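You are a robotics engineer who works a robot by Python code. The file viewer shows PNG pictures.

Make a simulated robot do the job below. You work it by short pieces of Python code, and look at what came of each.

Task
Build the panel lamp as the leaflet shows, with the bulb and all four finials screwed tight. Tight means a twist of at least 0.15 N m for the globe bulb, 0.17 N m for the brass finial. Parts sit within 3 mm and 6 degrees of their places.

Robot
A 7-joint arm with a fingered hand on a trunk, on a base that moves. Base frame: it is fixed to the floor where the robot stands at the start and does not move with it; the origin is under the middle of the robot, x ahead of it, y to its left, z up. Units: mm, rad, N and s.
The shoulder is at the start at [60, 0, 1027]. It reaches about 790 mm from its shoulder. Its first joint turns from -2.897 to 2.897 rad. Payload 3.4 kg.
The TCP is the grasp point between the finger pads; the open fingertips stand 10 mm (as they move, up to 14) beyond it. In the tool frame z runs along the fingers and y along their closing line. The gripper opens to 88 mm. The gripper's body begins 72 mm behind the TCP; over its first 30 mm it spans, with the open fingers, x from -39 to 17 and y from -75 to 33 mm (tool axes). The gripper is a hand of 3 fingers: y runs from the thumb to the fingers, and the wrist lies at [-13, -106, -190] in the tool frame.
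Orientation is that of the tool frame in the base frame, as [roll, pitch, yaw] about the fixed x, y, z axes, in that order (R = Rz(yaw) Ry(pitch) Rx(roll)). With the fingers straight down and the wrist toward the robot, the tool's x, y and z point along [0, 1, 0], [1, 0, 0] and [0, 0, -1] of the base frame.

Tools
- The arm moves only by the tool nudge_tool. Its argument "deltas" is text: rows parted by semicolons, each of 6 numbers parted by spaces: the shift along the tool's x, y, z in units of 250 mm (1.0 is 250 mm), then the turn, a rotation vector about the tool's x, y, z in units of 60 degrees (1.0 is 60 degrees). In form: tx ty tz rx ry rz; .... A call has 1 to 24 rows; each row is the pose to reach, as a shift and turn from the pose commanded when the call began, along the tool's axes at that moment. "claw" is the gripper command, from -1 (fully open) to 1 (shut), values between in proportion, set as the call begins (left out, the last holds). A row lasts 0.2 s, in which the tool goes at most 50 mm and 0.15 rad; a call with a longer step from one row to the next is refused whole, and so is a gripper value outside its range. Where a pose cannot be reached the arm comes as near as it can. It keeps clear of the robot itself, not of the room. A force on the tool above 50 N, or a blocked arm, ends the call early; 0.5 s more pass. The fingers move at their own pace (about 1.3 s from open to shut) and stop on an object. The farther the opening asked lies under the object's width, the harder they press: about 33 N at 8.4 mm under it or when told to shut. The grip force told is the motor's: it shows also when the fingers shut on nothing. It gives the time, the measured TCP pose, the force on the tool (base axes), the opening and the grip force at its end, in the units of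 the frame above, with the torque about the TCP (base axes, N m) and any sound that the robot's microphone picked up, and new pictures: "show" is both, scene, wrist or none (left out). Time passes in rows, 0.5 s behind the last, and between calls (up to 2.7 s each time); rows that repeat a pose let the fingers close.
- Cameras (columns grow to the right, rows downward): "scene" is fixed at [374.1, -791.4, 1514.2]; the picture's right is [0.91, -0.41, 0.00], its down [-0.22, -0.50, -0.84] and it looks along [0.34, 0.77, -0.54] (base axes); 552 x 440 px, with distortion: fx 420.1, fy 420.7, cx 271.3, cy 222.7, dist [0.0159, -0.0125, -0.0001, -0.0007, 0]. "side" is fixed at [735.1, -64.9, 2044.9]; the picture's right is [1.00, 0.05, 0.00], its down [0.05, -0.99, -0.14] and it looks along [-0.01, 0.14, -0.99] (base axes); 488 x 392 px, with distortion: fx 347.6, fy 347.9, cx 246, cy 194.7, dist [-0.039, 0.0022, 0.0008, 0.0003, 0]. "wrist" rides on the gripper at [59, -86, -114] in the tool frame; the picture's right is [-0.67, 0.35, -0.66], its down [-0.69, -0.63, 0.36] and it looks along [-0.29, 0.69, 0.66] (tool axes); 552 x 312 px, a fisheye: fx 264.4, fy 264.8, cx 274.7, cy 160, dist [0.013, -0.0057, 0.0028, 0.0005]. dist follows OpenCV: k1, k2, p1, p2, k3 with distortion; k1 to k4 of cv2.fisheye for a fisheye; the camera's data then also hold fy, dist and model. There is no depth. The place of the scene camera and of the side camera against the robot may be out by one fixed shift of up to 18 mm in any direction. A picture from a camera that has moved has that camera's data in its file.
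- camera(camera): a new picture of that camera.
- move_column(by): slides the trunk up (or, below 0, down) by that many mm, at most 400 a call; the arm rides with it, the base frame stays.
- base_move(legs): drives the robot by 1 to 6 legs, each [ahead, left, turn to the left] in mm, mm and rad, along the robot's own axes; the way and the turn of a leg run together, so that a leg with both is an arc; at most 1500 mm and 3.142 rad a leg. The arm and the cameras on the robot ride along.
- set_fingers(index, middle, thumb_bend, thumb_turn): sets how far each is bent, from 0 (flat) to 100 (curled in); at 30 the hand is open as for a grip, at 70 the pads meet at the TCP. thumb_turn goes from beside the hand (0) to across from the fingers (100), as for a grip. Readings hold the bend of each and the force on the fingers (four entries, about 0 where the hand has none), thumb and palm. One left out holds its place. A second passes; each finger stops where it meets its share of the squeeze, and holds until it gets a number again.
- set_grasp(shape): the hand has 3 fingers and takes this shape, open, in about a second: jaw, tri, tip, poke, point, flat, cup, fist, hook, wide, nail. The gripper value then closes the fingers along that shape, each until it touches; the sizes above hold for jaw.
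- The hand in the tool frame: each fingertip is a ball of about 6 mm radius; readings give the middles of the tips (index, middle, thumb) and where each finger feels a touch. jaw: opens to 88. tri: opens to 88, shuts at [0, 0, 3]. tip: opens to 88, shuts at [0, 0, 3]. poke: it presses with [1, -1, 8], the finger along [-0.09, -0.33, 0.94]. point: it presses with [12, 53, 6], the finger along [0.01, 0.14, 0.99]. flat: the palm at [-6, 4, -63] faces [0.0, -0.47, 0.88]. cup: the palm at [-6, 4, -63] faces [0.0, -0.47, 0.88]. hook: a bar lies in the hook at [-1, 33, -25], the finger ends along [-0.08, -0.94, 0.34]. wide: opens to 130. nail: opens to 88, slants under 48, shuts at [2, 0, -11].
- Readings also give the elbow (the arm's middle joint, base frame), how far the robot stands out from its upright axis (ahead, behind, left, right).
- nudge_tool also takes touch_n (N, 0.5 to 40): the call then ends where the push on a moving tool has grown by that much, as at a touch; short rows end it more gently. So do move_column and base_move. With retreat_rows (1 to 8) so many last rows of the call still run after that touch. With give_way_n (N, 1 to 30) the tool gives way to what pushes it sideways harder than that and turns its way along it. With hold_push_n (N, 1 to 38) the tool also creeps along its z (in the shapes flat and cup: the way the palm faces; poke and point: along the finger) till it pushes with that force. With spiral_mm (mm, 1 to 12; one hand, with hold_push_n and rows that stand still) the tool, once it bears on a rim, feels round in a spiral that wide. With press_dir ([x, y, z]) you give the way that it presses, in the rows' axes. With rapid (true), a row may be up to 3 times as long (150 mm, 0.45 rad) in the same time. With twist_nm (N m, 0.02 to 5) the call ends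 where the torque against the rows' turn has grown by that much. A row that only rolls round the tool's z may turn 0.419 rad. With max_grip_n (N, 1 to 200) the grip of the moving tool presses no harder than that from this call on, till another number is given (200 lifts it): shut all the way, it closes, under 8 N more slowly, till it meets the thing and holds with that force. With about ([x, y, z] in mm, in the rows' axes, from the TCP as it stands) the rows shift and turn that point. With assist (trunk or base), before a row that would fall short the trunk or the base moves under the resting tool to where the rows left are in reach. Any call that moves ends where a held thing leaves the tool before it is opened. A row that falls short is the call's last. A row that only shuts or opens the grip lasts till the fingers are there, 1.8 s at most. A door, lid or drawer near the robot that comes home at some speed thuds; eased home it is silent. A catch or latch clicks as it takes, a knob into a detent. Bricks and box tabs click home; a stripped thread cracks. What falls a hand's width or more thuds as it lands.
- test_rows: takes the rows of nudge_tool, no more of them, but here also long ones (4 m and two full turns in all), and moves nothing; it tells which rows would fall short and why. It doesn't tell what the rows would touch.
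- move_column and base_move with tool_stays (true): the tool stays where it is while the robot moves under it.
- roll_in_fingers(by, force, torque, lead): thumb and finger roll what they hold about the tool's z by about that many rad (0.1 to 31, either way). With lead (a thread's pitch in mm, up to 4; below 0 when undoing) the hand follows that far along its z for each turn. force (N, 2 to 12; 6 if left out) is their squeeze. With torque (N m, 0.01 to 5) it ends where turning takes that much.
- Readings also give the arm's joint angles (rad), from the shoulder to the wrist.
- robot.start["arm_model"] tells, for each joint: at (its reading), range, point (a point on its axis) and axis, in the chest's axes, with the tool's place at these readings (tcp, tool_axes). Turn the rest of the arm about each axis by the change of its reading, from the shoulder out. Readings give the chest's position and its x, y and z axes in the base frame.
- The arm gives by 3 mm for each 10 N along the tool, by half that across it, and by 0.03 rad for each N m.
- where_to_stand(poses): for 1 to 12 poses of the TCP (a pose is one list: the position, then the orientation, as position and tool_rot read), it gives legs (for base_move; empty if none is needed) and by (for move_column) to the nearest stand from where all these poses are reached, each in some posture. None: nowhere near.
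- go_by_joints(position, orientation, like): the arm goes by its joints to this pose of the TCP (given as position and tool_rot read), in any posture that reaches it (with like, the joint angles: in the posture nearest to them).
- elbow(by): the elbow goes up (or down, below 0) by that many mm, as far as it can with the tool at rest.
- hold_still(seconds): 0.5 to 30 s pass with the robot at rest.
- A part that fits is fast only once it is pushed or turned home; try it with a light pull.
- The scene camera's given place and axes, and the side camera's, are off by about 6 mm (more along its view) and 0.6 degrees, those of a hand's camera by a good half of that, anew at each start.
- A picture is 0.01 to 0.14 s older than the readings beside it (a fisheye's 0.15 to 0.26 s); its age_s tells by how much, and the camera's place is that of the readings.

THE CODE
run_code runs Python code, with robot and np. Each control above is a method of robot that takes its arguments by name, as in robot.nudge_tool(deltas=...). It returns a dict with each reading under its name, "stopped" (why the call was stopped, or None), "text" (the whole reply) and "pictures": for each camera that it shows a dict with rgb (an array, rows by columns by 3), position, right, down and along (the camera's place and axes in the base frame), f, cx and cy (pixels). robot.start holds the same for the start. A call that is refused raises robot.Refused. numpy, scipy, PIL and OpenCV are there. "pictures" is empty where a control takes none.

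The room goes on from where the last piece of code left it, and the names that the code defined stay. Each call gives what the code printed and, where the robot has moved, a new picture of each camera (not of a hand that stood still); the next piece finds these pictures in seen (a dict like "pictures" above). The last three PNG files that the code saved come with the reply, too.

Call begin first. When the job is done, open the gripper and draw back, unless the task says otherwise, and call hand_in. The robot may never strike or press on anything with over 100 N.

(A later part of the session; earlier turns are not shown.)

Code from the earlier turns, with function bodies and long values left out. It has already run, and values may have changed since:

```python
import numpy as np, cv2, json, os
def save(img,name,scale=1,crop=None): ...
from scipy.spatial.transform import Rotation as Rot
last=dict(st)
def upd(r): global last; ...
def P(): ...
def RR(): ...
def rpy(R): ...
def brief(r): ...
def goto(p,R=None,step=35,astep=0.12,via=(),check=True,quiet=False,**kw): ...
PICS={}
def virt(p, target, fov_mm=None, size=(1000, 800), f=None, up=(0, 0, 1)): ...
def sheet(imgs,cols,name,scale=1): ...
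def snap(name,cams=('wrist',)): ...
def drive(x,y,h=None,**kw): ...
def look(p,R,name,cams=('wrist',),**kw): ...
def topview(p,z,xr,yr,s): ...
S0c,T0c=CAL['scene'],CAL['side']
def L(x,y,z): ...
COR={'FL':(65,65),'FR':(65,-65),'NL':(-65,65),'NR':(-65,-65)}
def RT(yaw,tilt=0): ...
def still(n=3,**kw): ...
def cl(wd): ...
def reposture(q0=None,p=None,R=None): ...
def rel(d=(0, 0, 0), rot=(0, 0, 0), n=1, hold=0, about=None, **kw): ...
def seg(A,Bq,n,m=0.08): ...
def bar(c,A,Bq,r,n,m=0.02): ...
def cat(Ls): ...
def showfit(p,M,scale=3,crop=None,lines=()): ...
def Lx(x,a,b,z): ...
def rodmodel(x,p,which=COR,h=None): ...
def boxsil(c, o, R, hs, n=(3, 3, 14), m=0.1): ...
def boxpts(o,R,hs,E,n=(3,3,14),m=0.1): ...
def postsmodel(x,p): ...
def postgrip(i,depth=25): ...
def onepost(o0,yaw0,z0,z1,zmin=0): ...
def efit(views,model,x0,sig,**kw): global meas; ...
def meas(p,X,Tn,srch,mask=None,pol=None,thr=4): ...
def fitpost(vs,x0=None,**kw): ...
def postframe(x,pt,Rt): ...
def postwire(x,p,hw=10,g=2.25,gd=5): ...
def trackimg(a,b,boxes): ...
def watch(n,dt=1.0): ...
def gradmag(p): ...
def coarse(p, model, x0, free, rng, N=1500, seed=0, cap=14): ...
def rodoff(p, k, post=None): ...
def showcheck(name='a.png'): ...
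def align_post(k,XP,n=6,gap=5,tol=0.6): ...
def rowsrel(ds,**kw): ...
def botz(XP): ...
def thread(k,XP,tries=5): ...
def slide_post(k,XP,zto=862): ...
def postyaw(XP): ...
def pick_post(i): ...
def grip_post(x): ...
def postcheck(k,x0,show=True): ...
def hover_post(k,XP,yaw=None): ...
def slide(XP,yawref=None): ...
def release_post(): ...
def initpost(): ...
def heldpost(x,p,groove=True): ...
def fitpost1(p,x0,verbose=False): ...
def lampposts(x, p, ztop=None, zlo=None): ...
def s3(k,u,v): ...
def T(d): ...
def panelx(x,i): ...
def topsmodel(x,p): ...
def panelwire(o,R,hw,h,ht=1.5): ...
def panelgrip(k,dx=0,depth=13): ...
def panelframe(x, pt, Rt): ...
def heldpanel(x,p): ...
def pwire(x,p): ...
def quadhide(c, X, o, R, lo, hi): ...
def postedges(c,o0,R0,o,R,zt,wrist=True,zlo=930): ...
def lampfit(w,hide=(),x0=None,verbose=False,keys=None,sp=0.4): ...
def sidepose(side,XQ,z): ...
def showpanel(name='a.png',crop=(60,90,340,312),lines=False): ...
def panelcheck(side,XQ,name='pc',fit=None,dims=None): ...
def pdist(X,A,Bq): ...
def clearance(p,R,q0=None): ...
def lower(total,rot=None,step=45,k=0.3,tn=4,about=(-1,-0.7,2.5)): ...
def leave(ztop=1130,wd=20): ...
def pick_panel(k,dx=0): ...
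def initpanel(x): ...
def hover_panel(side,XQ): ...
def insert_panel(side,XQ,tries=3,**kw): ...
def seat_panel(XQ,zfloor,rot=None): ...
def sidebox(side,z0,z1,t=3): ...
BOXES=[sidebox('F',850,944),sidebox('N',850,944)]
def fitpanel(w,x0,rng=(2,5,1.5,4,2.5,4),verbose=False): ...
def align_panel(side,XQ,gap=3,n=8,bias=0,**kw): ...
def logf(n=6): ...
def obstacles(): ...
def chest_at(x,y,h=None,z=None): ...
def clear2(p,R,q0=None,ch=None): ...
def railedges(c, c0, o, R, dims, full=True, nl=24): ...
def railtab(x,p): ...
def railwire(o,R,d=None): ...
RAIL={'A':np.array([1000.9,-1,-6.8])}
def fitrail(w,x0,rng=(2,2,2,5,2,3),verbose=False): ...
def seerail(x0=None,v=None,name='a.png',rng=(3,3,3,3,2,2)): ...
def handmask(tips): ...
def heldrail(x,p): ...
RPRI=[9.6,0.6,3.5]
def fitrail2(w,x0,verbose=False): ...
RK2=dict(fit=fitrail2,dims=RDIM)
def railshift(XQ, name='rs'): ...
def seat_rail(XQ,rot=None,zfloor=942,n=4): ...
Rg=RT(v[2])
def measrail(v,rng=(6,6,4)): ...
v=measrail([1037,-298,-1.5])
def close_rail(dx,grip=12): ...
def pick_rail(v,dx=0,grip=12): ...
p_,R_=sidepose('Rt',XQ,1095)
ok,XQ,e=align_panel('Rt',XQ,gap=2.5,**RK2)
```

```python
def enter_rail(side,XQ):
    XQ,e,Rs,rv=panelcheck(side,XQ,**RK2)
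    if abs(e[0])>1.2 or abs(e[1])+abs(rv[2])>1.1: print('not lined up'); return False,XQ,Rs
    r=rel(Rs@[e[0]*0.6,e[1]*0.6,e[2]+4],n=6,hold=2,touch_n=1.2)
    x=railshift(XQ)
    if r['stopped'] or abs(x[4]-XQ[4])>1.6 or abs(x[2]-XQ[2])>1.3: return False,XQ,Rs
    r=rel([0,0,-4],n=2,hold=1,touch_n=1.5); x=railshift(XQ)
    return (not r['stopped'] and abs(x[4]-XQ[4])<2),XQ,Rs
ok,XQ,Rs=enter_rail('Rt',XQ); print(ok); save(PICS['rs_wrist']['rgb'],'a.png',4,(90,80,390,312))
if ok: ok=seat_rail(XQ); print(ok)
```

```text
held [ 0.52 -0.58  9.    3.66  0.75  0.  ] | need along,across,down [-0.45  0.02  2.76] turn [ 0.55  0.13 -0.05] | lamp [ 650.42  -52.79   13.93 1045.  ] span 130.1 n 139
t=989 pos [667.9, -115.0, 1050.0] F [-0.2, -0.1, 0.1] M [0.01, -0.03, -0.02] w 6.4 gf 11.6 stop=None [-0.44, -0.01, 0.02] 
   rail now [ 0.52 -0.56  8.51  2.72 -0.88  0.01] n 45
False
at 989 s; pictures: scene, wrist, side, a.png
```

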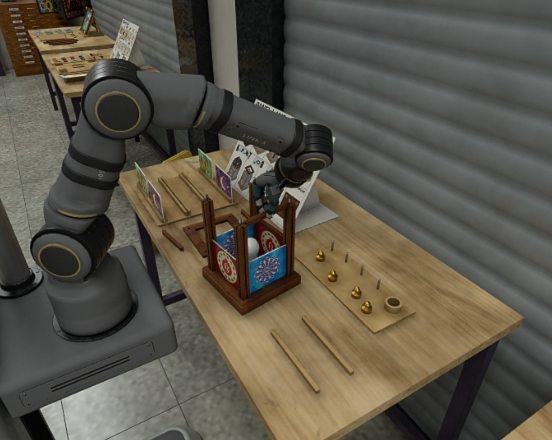

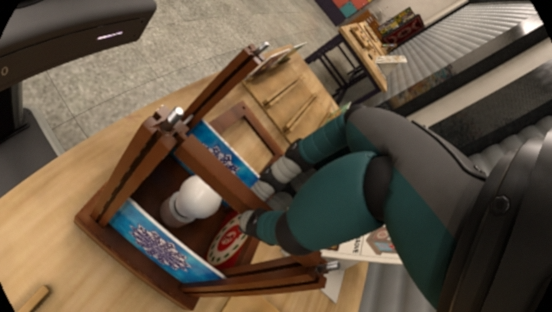

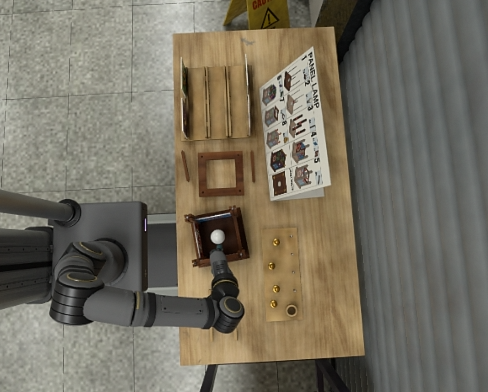

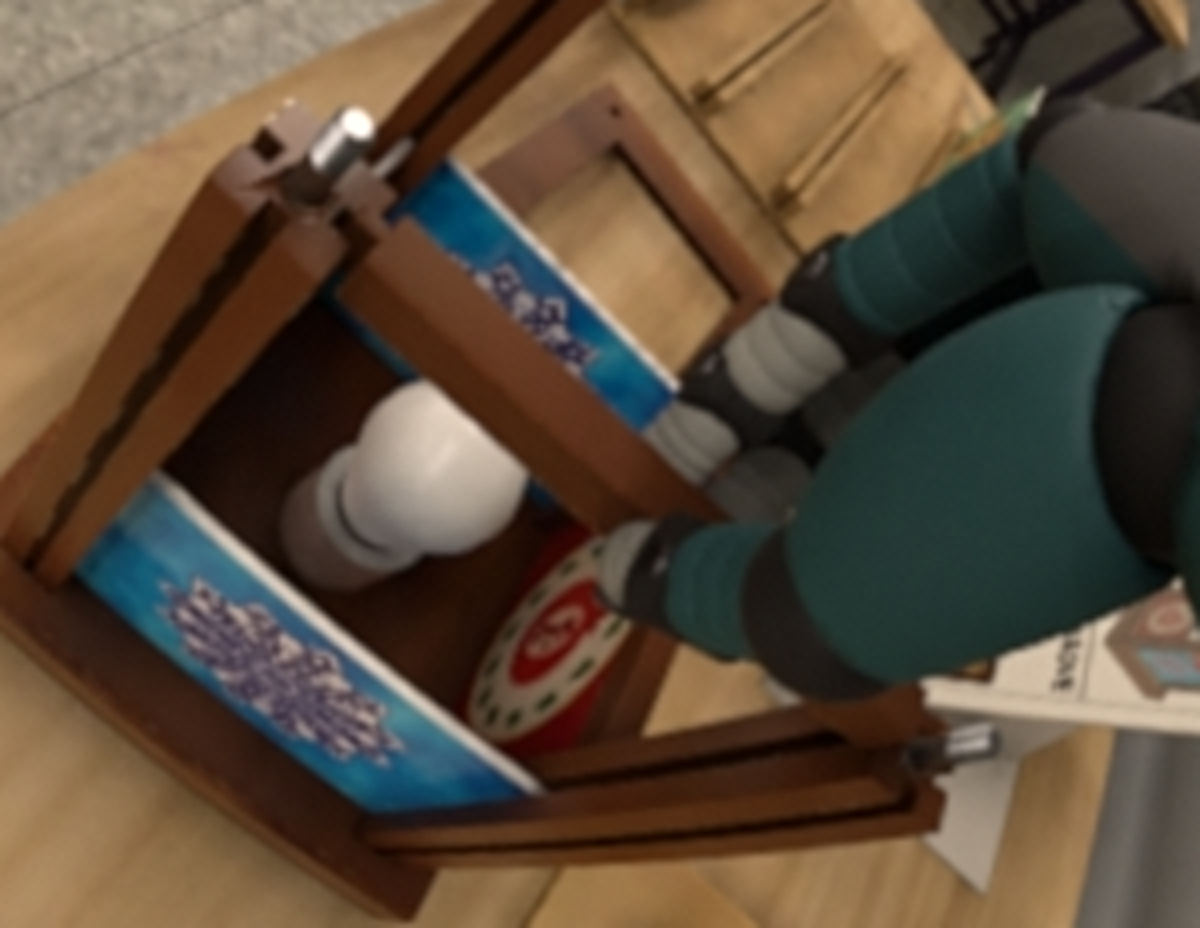

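```python
def endview(w,k):
    v=virt(w,L(*COR[k],1043),fov_mm=60,size=(600,600)); return np.clip((v['rgb']/255.)**0.6*255*1.2,0,255).astype(np.uint8)
wa=PICS['pc_wrist']; wb=PICS['rs_wrist']
r=rel([0,0,-2],n=2,hold=2,touch_n=1.5); x=railshift(XQ); wc=PICS['rs_wrist']
sheet([endview(w,k) for k in('FR','NR') for w in(wa,wb,wc)],3,'a.png',0.8)
```

```text
t=990 pos [666.7, -116.3, 1048.3] F [0.5, -0.7, -1.0] M [0.01, -0.02, 0.02] w 6.4 gf 12.4 stop=None [0.55, -0.4, 0.04] 
   rail now [ 0.52 -0.56  8.53  2.41 -0.43 -0.  ] n 46
at 990 s; pictures: scene, wrist, side, a.png
```

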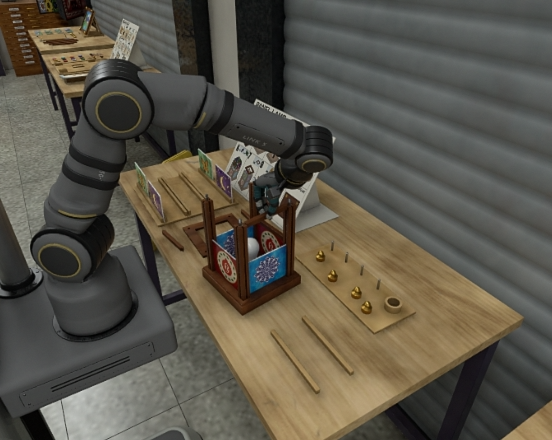

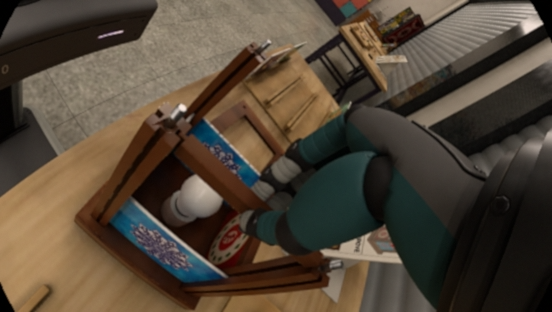

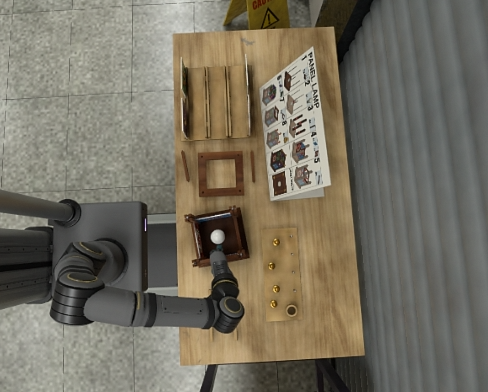

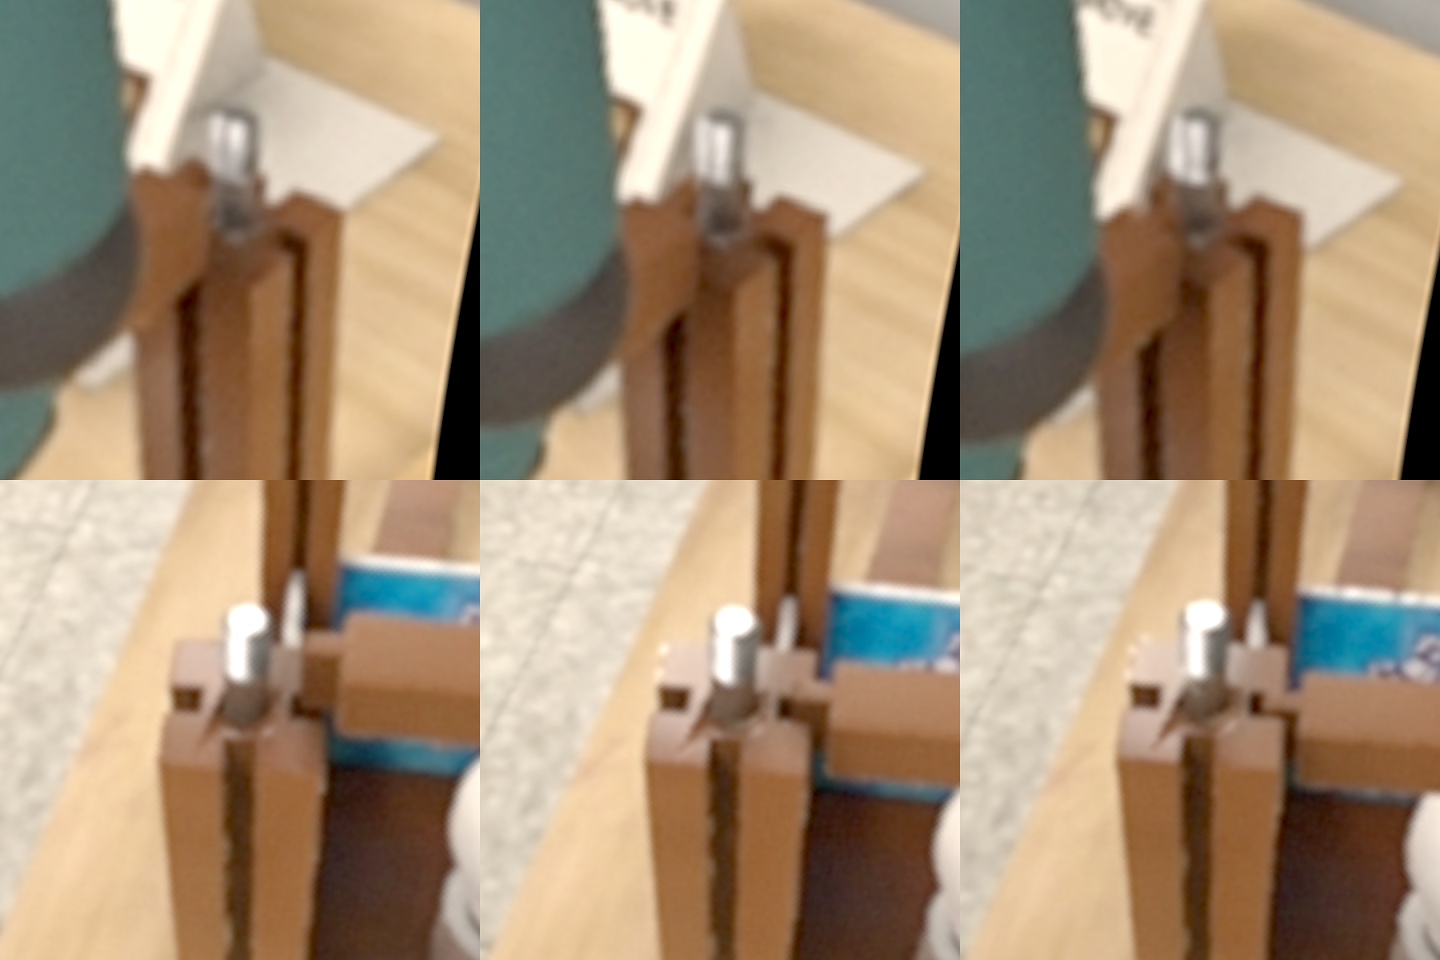

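```python
XQ[2:5]=[8.7,2.5,-0.3]
rel(Rs@[0.6,0,3],n=2,hold=1,touch_n=1.5)
ok=seat_rail(XQ); print(ok)
def leave_rail(side,ztop=1110):
    still(4,claw=cl(22)); r=rel([0,0,25],n=5,touch_n=2.5); assert not r['stopped']
    upd(robot.hold_still(seconds=0.5)); w=snap('rail_'+side); save(w['rgb'],'a.png',4,(60,90,360,312))
    r=goto(np.r_[P()[:2],ztop],RR(),step=20,touch_n=4); assert not r['stopped']
    BOXES[['F','N','Lt','Rt'].index(side)]=sidebox(side,852,954,5)
if ok: leave_rail('Rt')
```

```text
t=991 pos [665.7, -116.1, 1043.7] F [0.4, -0.3, -0.2] M [0.01, 0.0, 0.01] w 6.4 gf 12.5 stop=None  
t=992 pos [666.9, -115.0, 1020.9] F [0.6, 0.3, -0.4] M [0.02, 0.0, 0.02] w 6.7 gf 12.3 stop=None [0.19, -0.37, 0.04] 
   rail now [ 0.52 -0.55  8.32  2.22 -1.16 -0.01] n 46
t=994 pos [666.6, -115.6, 1002.4] F [-0.1, -0.4, 1.1] M [-0.03, -0.02, -0.04] w 7.0 gf 12.7 stop=None [0.23, -0.19, -0.1] 
   rail now [ 0.52 -0.54  8.56  2.54 -2.   -0.02] n 47
t=996 pos [666.7, -115.9, 980.2] F [0.9, -0.7, 0.8] M [0.0, -0.02, -0.03] w 6.5 gf 12.1 stop=None [0.22, -0.49, -0.16] 
   rail now [ 0.52 -0.62  8.83  3.01 -1.57 -0.02] n 46
t=998 pos [665.8, -116.4, 958.3] F [1.0, -0.5, -0.1] M [-0.01, 0.0, 0.0] w 6.2 gf 12.0 stop=None [0.1, -0.61, -0.12] 
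   rail now [ 0.52 -1.79  7.32  3.47 -0.48 -0.02] n 46
t=1000 pos [666.5, -117.2, 952.0] F [-0.3, -0.7, 1.1] M [-0.03, -0.02, -0.03] w 6.6 gf 12.2 stop=stopped in row 6: the force on the tool changed by as much as was asked; the commanded pose now lies on the row's line, as far along as the tool got  ["stopped in row 6: the force on the tool changed by as much as was asked; the commanded pose now lies on the row's line, as far along as the tool got"]
rail bottom z 943.2740027844089
   rail now [ 0.52 -0.66  8.24  3.71  1.3  -0.07] n 47
True
t=1004 pos [666.1, -118.0, 976.6] F [0.4, -0.3, 0.1] M [0.02, -0.01, 0.0] w 20.7 gf 0.0 stop=None  
t=1010 pos [666.0, -117.3, 1109.8] F [-0.7, 0.2, 0.3] M [-0.02, -0.01, 0.02] w 20.7 gf 0.0 stop=None err [-0.1  0.7 -0.2] 0.000
at 1010 s; pictures: scene, wrist, side, a.png
```

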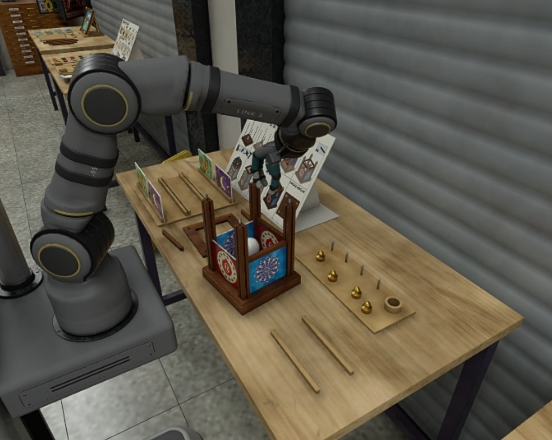

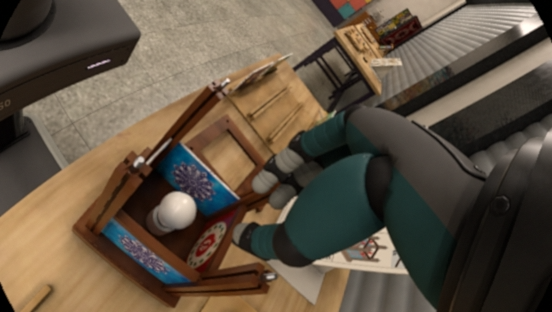

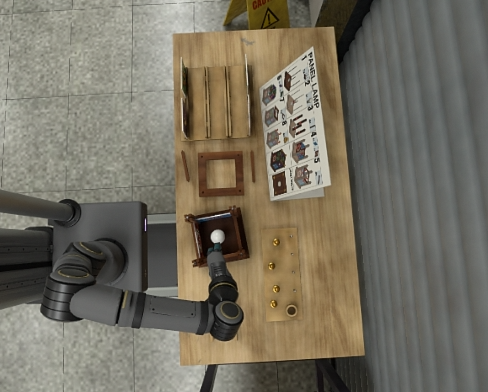

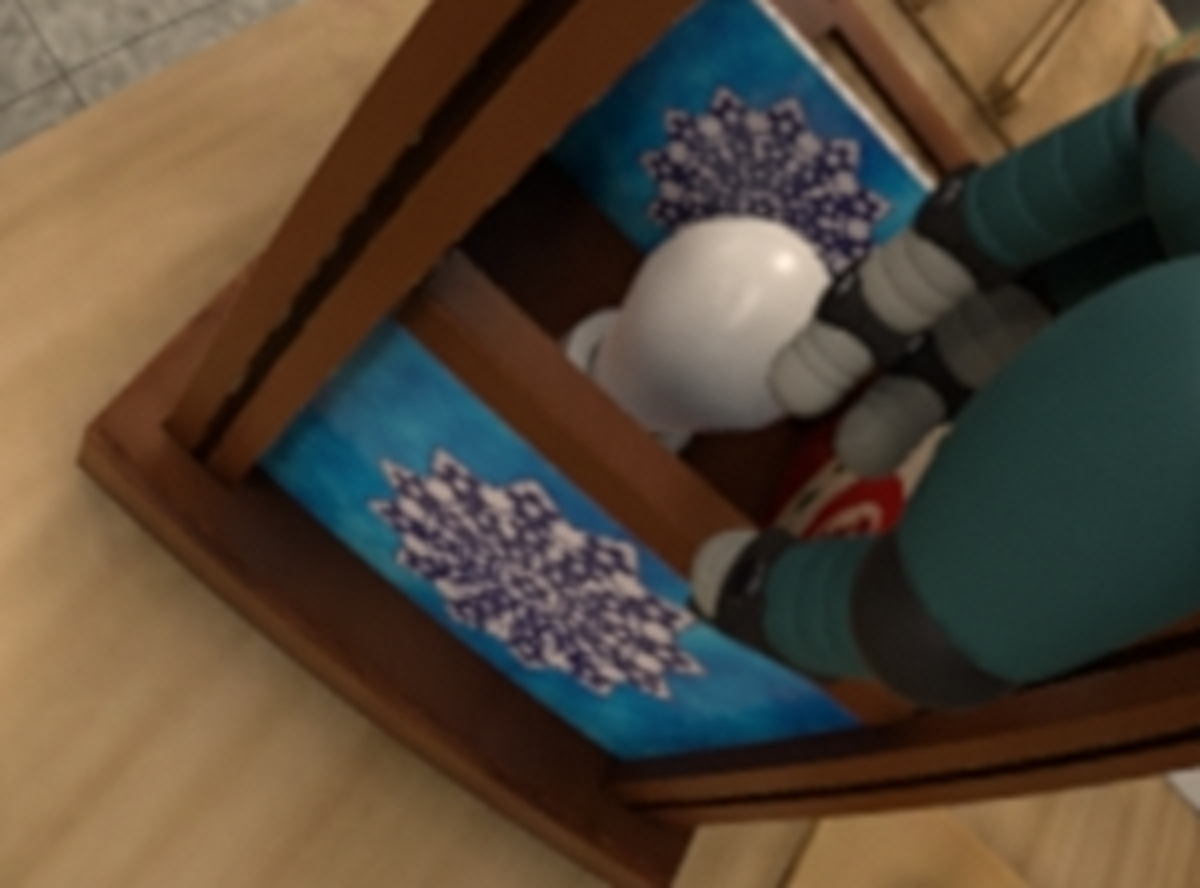

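```python
goto([660,-110,1150],RT(10),step=30)
reposture()
drive(120,100); upd(robot.hold_still(seconds=0.5))
save(topview(T0c,828,(460,820),(60,320),3),'a.png')
w5=look([530,150,960],RT(10),'rd1',claw=cl(24),step=25,touch_n=4)
save(topview(w5,828,(460,820),(60,320),3),'b.png')
```

```text
t=1013 pos [660.5, -109.3, 1150.6] F [0.3, 0.5, -0.3] M [0.03, -0.02, 0.0] w 20.7 gf 0.2 stop=None err [0.5 0.7 0.6] 0.003
q [ 0.31 -0.36  0.2   2.11  0.25  0.76 -0.3 ] e 0.01 path min [ 659.62 -110.37 1150.6 ] max [ 661.85 -109.3  1153.71]
t=1014 pos [660.0, -109.6, 1150.4] F [-0.6, 0.4, -0.5] M [0.04, 0.05, 0.04] w 20.7 gf 0.2 stop=None [0.321, -0.361, 0.213, 2.105, 0.26, 0.764, -0.304]
base [120.2, 102.8, 0.099] t=1016 pos [531.9, 151.0, 1151.2] F [-0.6, -0.2, 0.1] M [-0.04, 0.04, 0.02] w 20.7 gf 0.1 stop=None
t=1025 pos [531.4, 151.0, 958.3] F [0.1, -0.5, -0.5] M [-0.01, -0.01, 0.0] w 23.3 gf 0.1 stop=None err [ 1.4  1.  -1.7] 0.003
rd1 [-0.01, -0.023, -0.063, 2.477, 1.016, 0.089, -1.119]
at 1026 s; pictures: scene, wrist, side, a.png, b.png
```

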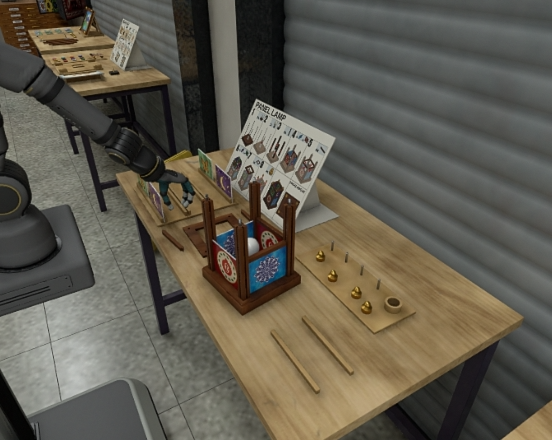

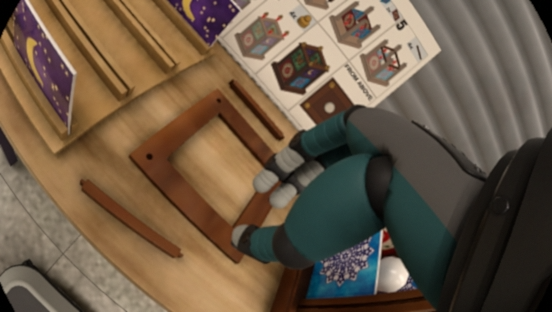

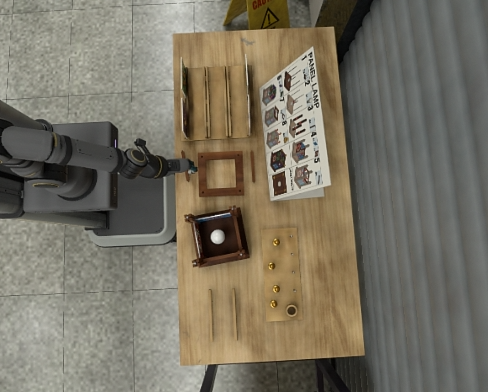

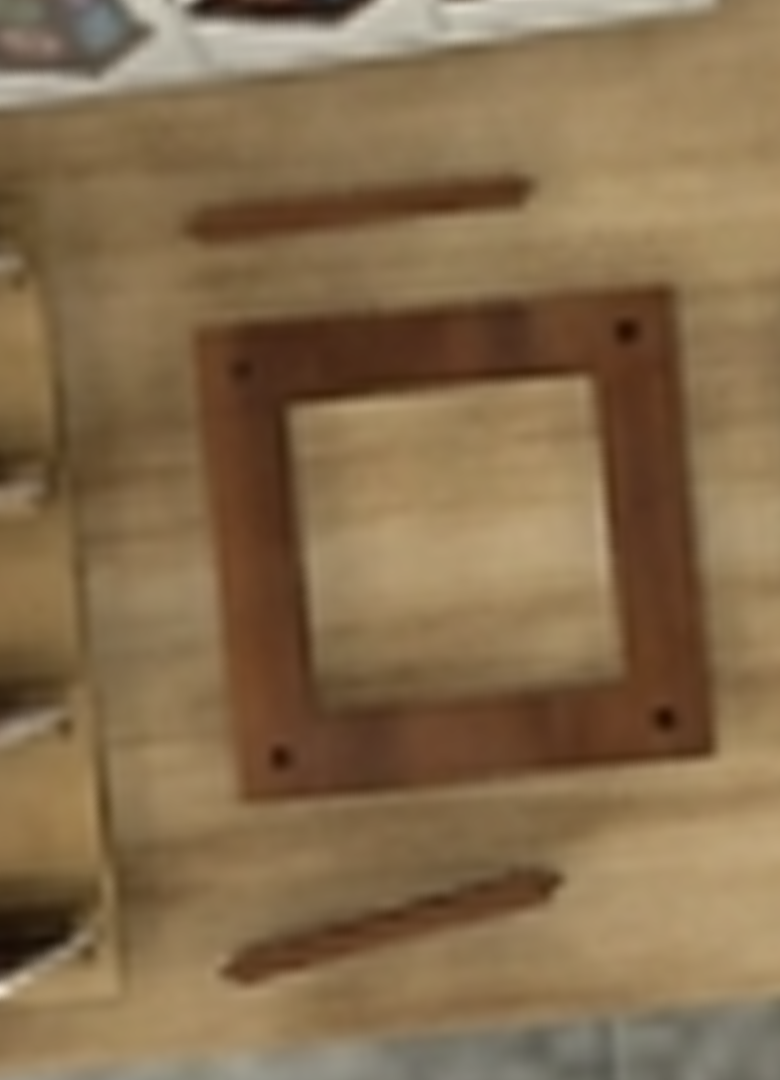

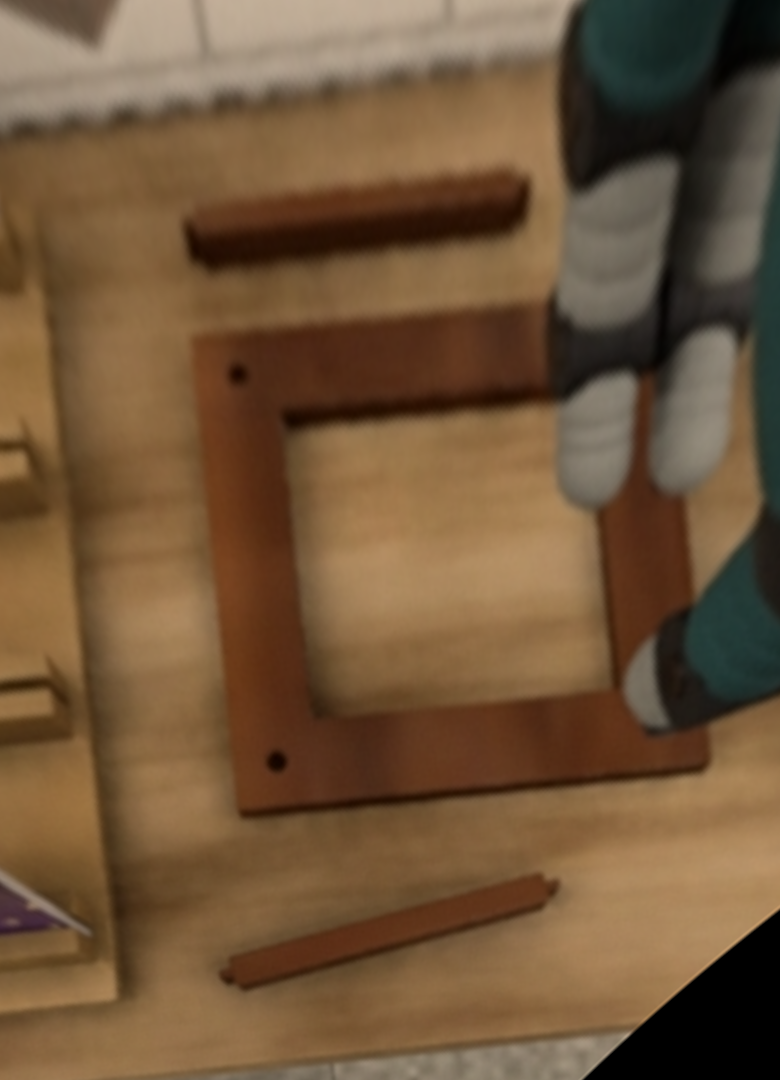

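```python
drive(65,95); upd(robot.hold_still(seconds=0.5))
RAIL['D']=np.array([510,190,15.]); RAIL['C']=np.array([751,200,6.7])
goto([510,185,900],RT(15),step=20,touch_n=4); print(last['joint angles'])
XQ=pick_rail(RAIL['D'],dx=2)
```

```text
base [62.7, 95.7, 0.099] t=1027 pos [475.5, 143.8, 960.1] F [0.5, 0.9, 0.5] M [0.02, 0.0, 0.02] w 23.3 gf 0.2 stop=None
t=1031 pos [511.5, 184.8, 901.3] F [-0.7, 0.7, -0.8] M [0.01, 0.0, 0.01] w 23.3 gf 0.1 stop=None err [ 1.5 -0.2  1.3] 0.005
[-0.347, 0.319, -0.3, 2.328, 2.386, 0.192, -2.419]
t=1034 pos [510.5, 189.5, 848.8] F [0.1, 0.6, 0.4] M [0.0, -0.01, 0.03] w 23.3 gf 0.1 stop=None err [-0.2  0.3 -1.2] 0.006
fit [510.65 190.45 820.18  15.22] +- [0.28 0.12 0.46 0.17] n 51 med 0.13 px
correct [  1.09   0.32 -12.8 ] [-0.12  0.24  0.32]
t=1036 pos [511.2, 189.3, 836.4] F [0.1, 0.4, -0.1] M [0.01, -0.02, 0.0] w 19.5 gf 0.0 stop=None  
t=1038 pos [509.7, 189.0, 829.9] F [0.5, 0.5, 0.4] M [-0.01, 0.01, -0.02] w 20.8 gf 0.1 stop=stopped in row 7: the force on the tool changed by as much as was asked; the commanded pose now lies on the row's line, as far along as the tool got  ["stopped in row 7: the force on the tool changed by as much as was asked; the commanded pose now lies on the row's line, as far along as the tool got"]
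[0.1, 0.0, 0.1, 0.0, 0.2, 0.0] None
t=1039 pos [510.8, 189.7, 829.0] F [0.5, -0.5, 0.8] M [0.0, -0.02, -0.02] w 6.0 gf 12.2 stop=None [6.2, 5.3, 0.0, 0.0, 11.2, 0.1] [[5.2, 7.8, 3.2], [-8.6, 7.1, 2.7], [0.9, -10.1, 2.5]] [0.0, 0.06, 0.63]
rail in tool [ 1.3  -1.64  8.1   4.13  1.1   6.38] start [ 1.  -0.5  9.5  3.   0.   1. ] n 84
t=1041 pos [510.6, 189.5, 842.5] F [0.1, 0.0, 0.1] M [0.0, -0.01, 0.02] w 5.9 gf 12.1 stop=None [0.03, 0.05, -0.11] 
rail in tool [ 1.54 -1.55  8.62  3.68  1.64  4.69] start [ 1.3  -1.64  8.1   4.13  1.1   6.38] n 80
at 1042 s; pictures: scene, wrist, side, b.png, a.png
```

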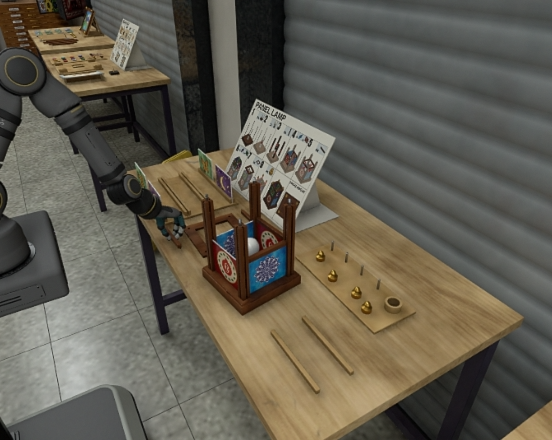

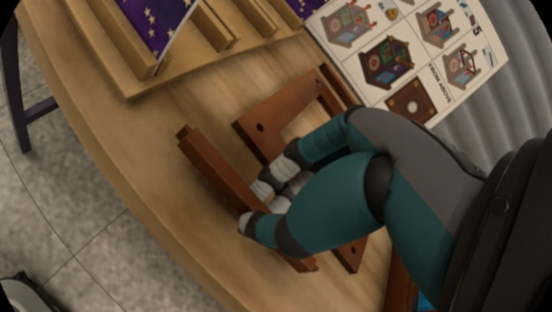

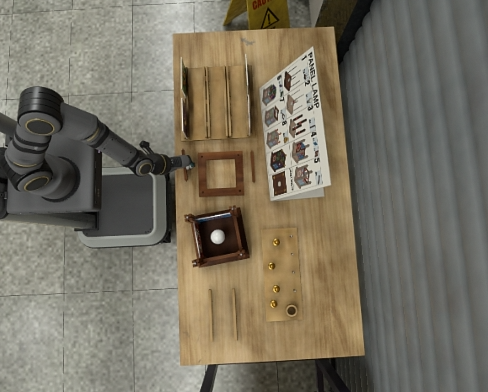

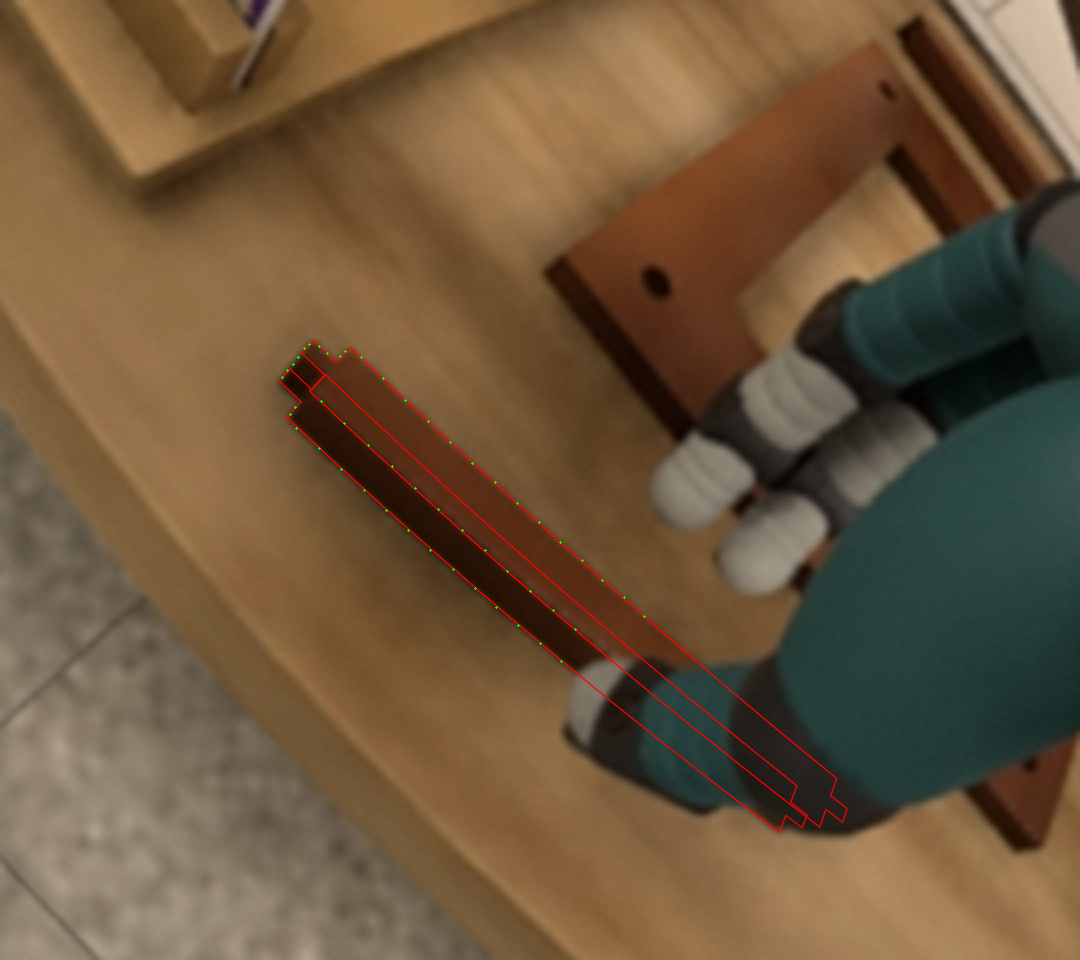

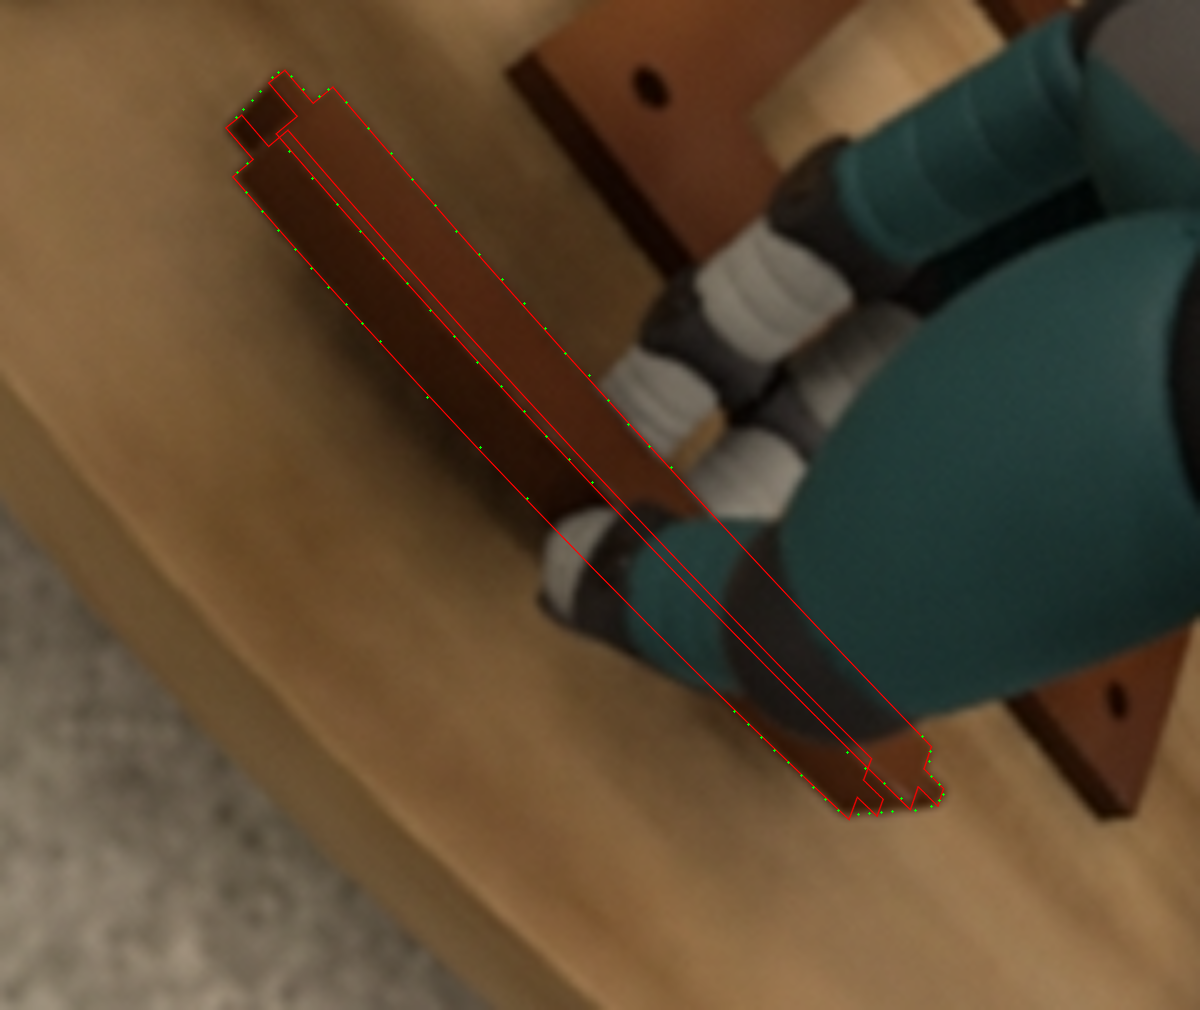

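```python
goto([520,185,960],RR(),step=15)
goto([560,120,1110],RR(),step=25); print(last['joint angles'])
reposture([0,0,0,2,0,0.6,0])
XQ=seerail(x0=XQ,rng=(2,2,1,4,1.5,4))
RPRI[:]=[9.0,np.clip(XQ[4]-0.2,0.3,1.5),4]; XQ[2]=9.0
p_,R_=sidepose('N',XQ,1095); goto(p_,R_,step=25); print(last['joint angles'])
hover_panel('N',XQ)
ok,XQ,e=align_panel('N',XQ,gap=2.5,**RK2); print(ok); showpanel(crop=(110,80,390,312))
print(clear2(*sidepose('N',XQ,942)))
```

```text
t=1044 pos [519.5, 183.9, 959.7] F [-0.5, 0.0, -0.2] M [-0.02, -0.01, -0.02] w 5.8 gf 12.0 stop=None err [-0.5 -1.1 -0.3] 0.003
t=1046 pos [559.7, 119.1, 1111.9] F [-0.4, 0.2, -0.3] M [0.02, -0.01, 0.02] w 5.8 gf 12.0 stop=None err [-0.3 -0.9  1.9] 0.002
[-0.496, -0.002, -0.66, 1.897, 0.335, 0.651, -0.538]
q [ 0.07 -0.01 -0.09  1.91  0.34  0.65 -0.54] e 0.01 path min [ 559.7   118.56 1111.37] max [ 561.84  119.1  1111.9 ]
t=1047 pos [559.2, 118.4, 1111.9] F [-0.4, 0.4, -0.3] M [0.0, 0.02, 0.02] w 5.9 gf 12.1 stop=None [-0.497, -0.009, -0.658, 1.901, 0.326, 0.651, -0.531]
rail in tool [ 2.31 -1.95  8.11  2.78  2.35  4.73] start [ 1.54 -1.55  8.62  3.68  1.64  4.69] n 75
t=1049 pos [589.2, -71.7, 1103.5] F [-0.3, -0.3, -0.5] M [0.0, -0.01, 0.01] w 5.9 gf 12.1 stop=None err [ 0.5 -0.5 -0.7] 0.004
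[0.04, 0.377, -0.744, 1.566, 0.955, 0.998, -1.354]
t=1050 pos [589.3, -70.7, 1095.5] F [1.5, 1.3, 0.1] M [0.03, 0.02, 0.01] w 5.9 gf 12.0 stop=None err [0.6 0.5 1.3] 0.005
t=1051 pos [588.0, -70.3, 1072.3] F [-0.4, 0.5, -0.4] M [0.0, -0.01, 0.02] w 6.0 gf 11.6 stop=None err [-0.7  0.9 -0.9] 0.010
held [ 3.38 -2.36  7.58  3.6   1.48  5.88] | need along,across,down [-2.27  0.46 20.15] turn [-1.18  1.08 -1.31] | lamp [ 649.24  -54.29   13.94 1044.22] span 130.5 n 156
t=1053 pos [588.5, -72.8, 1055.4] F [-0.6, -0.7, -0.4] M [-0.01, 0.0, 0.05] w 6.5 gf 12.2 stop=None  
held [ 2.72 -1.89  8.51  3.09  1.53  5.58] | need along,across,down [ 0.79 -0.35  4.1 ] turn [ 0.59 -0.08 -0.15] | lamp [ 649.26  -54.52   14.16 1042.27] span 130.1 n 143
True
({'flange': '32 posts', 'cam': '69 posts', 'palm': '21 posts'}, 0.0, array([ 0.16,  0.62, -0.6 ,  1.75,  1.36,  0.82, -1.82]), 'elbow', array([ 296.,   70., 1303.]))
at 1053 s; pictures: scene, wrist, side, a.png
```

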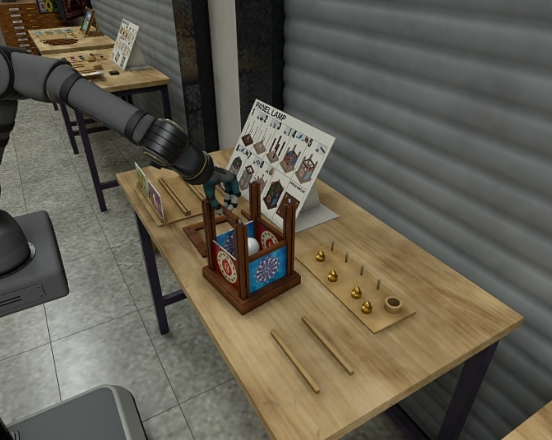

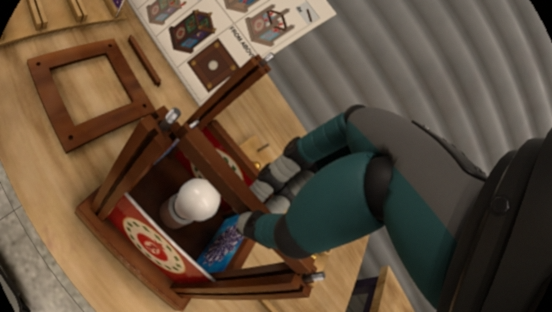

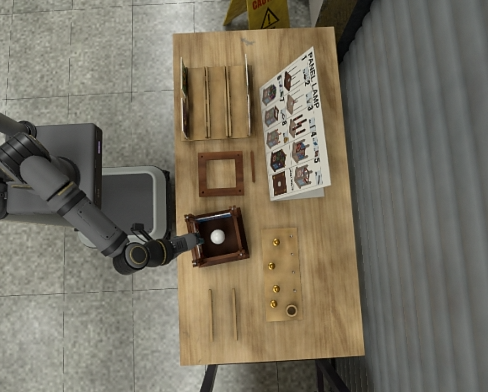

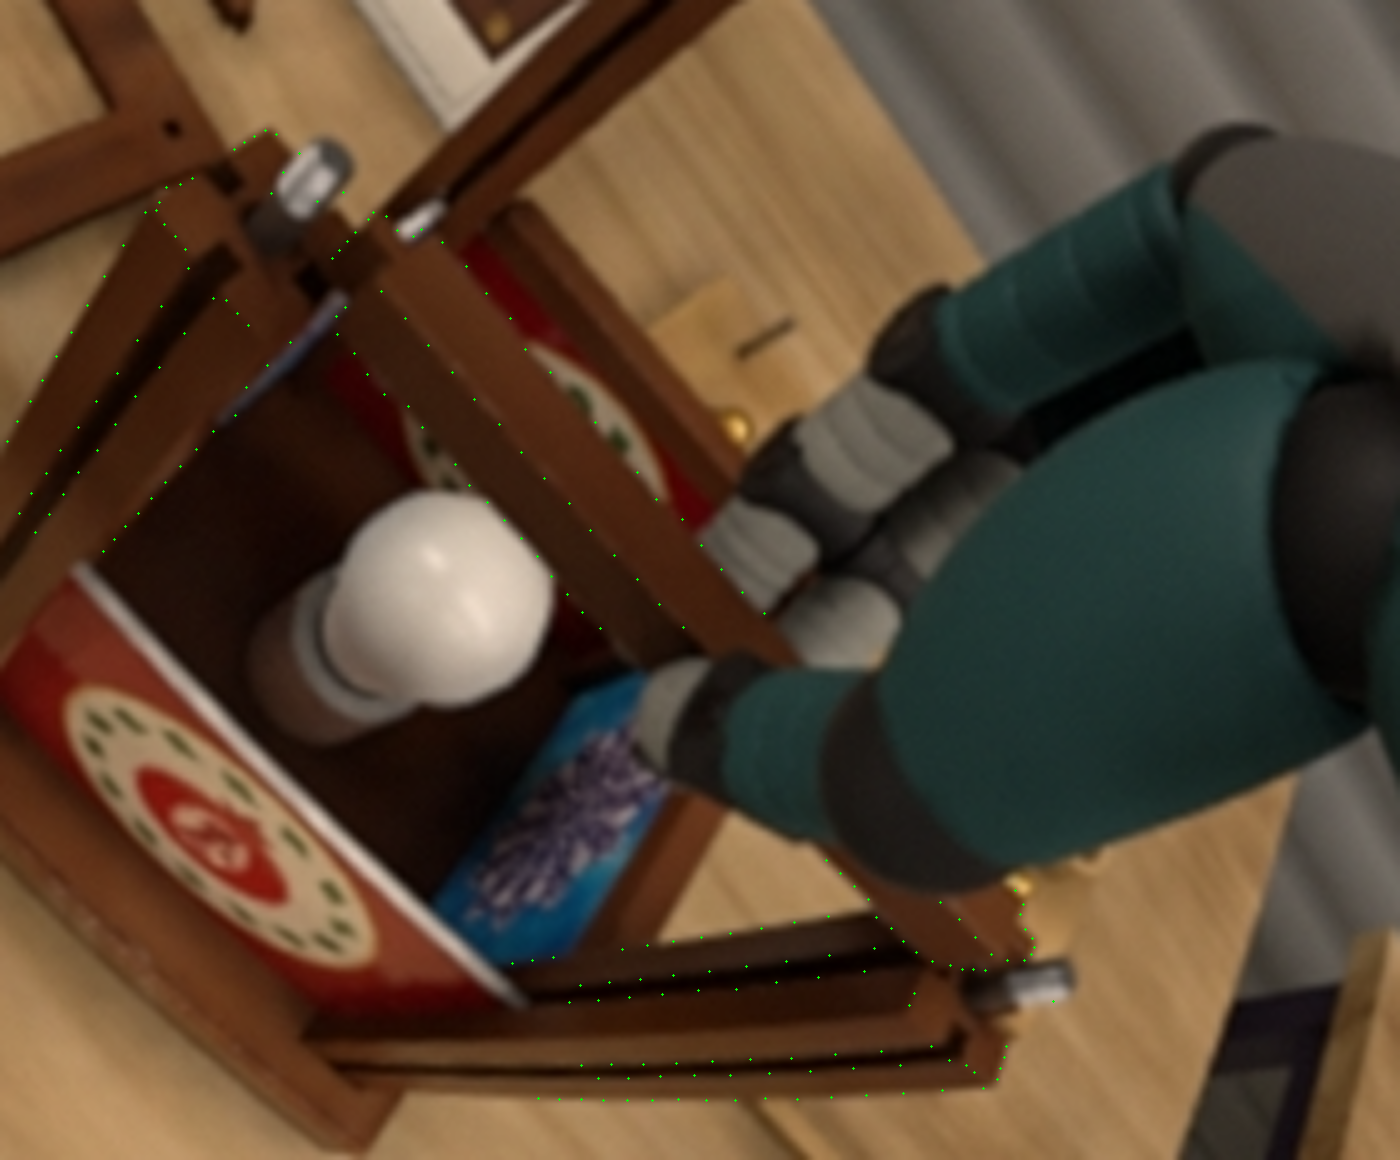

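```python
RPRI[0]=8.6
ok,XQ,Rs=enter_rail('N',XQ); print(ok)
sheet([endview(w,k) for k in('NL','NR') for w in(PICS['pc_wrist'],PICS['rs_wrist'])],2,'b.png',0.8)
if ok: ok=seat_rail(XQ); print(ok)
if ok: leave_rail('N')
```

```text
held [ 2.74 -1.9   8.51  3.14  1.53  5.58] | need along,across,down [ 0.78 -0.34  4.1 ] turn [ 0.54 -0.07 -0.16] | lamp [ 649.26  -54.52   14.16 1042.27] span 130.1 n 141
t=1055 pos [588.9, -72.8, 1047.5] F [-0.2, -0.1, 0.3] M [-0.02, 0.02, 0.03] w 6.3 gf 12.2 stop=None [-0.07, 0.07, 0.15] 
   rail now [ 2.74 -1.92  8.33  3.07  1.63  5.55] n 49
t=1056 pos [589.8, -73.0, 1042.8] F [0.0, -0.2, -0.3] M [0.0, 0.01, 0.01] w 6.3 gf 11.8 stop=None  
   rail now [ 2.74 -1.89  8.37  3.24  1.54  5.57] n 50
True
t=1058 pos [589.4, -73.7, 1021.2] F [0.5, 0.9, 0.4] M [-0.01, -0.03, 0.0] w 6.3 gf 12.1 stop=None [0.02, 0.17, -0.31] 
   rail now [ 2.74 -1.83  8.4   2.58  1.66  5.59] n 49
t=1060 pos [589.0, -73.7, 1000.3] F [-0.1, -0.3, 0.8] M [-0.01, 0.01, -0.03] w 6.1 gf 11.9 stop=None [-0.02, -0.23, 0.22] 
   rail now [ 2.74 -1.74  8.44  2.32  1.    5.58] n 45
t=1062 pos [589.3, -72.3, 977.9] F [0.9, 0.2, -0.7] M [-0.01, -0.02, 0.0] w 6.1 gf 12.6 stop=None [-0.06, 0.16, -0.18] 
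   rail now [ 2.74 -1.89  8.33  2.44  1.44  5.54] n 46
t=1064 pos [587.8, -71.6, 958.7] F [-0.3, 0.8, 0.9] M [0.01, 0.0, 0.02] w 6.2 gf 12.6 stop=None [0.36, -0.02, -0.24] 
   rail now [ 2.74 -8.32  0.64  5.97  2.04  5.53] n 39
t=1065 pos [589.7, -72.7, 951.8] F [-0.2, -0.7, 1.7] M [0.05, -0.03, 0.02] w 6.7 gf 11.7 stop=stopped in row 7: the force on the tool changed by as much as was asked; the commanded pose now lies on the row's line, as far along as the tool got  ["stopped in row 7: the force on the tool changed by as much as was asked; the commanded pose now lies on the row's line, as far along as the tool got"]
rail bottom z 943.0979145596964
   rail now [ 2.74 -1.82  8.03  1.75  2.46  5.6 ] n 39
True
t=1069 pos [588.7, -72.9, 977.4] F [0.8, -0.3, 0.5] M [-0.02, 0.0, 0.01] w 20.1 gf 0.1 stop=None  
t=1075 pos [586.7, -72.5, 1110.1] F [0.0, 0.2, -0.1] M [0.01, 0.01, 0.01] w 20.1 gf 0.0 stop=None err [-1.7  0.4  0.1] 0.002
at 1075 s; pictures: scene, wrist, side, b.png, a.png
```

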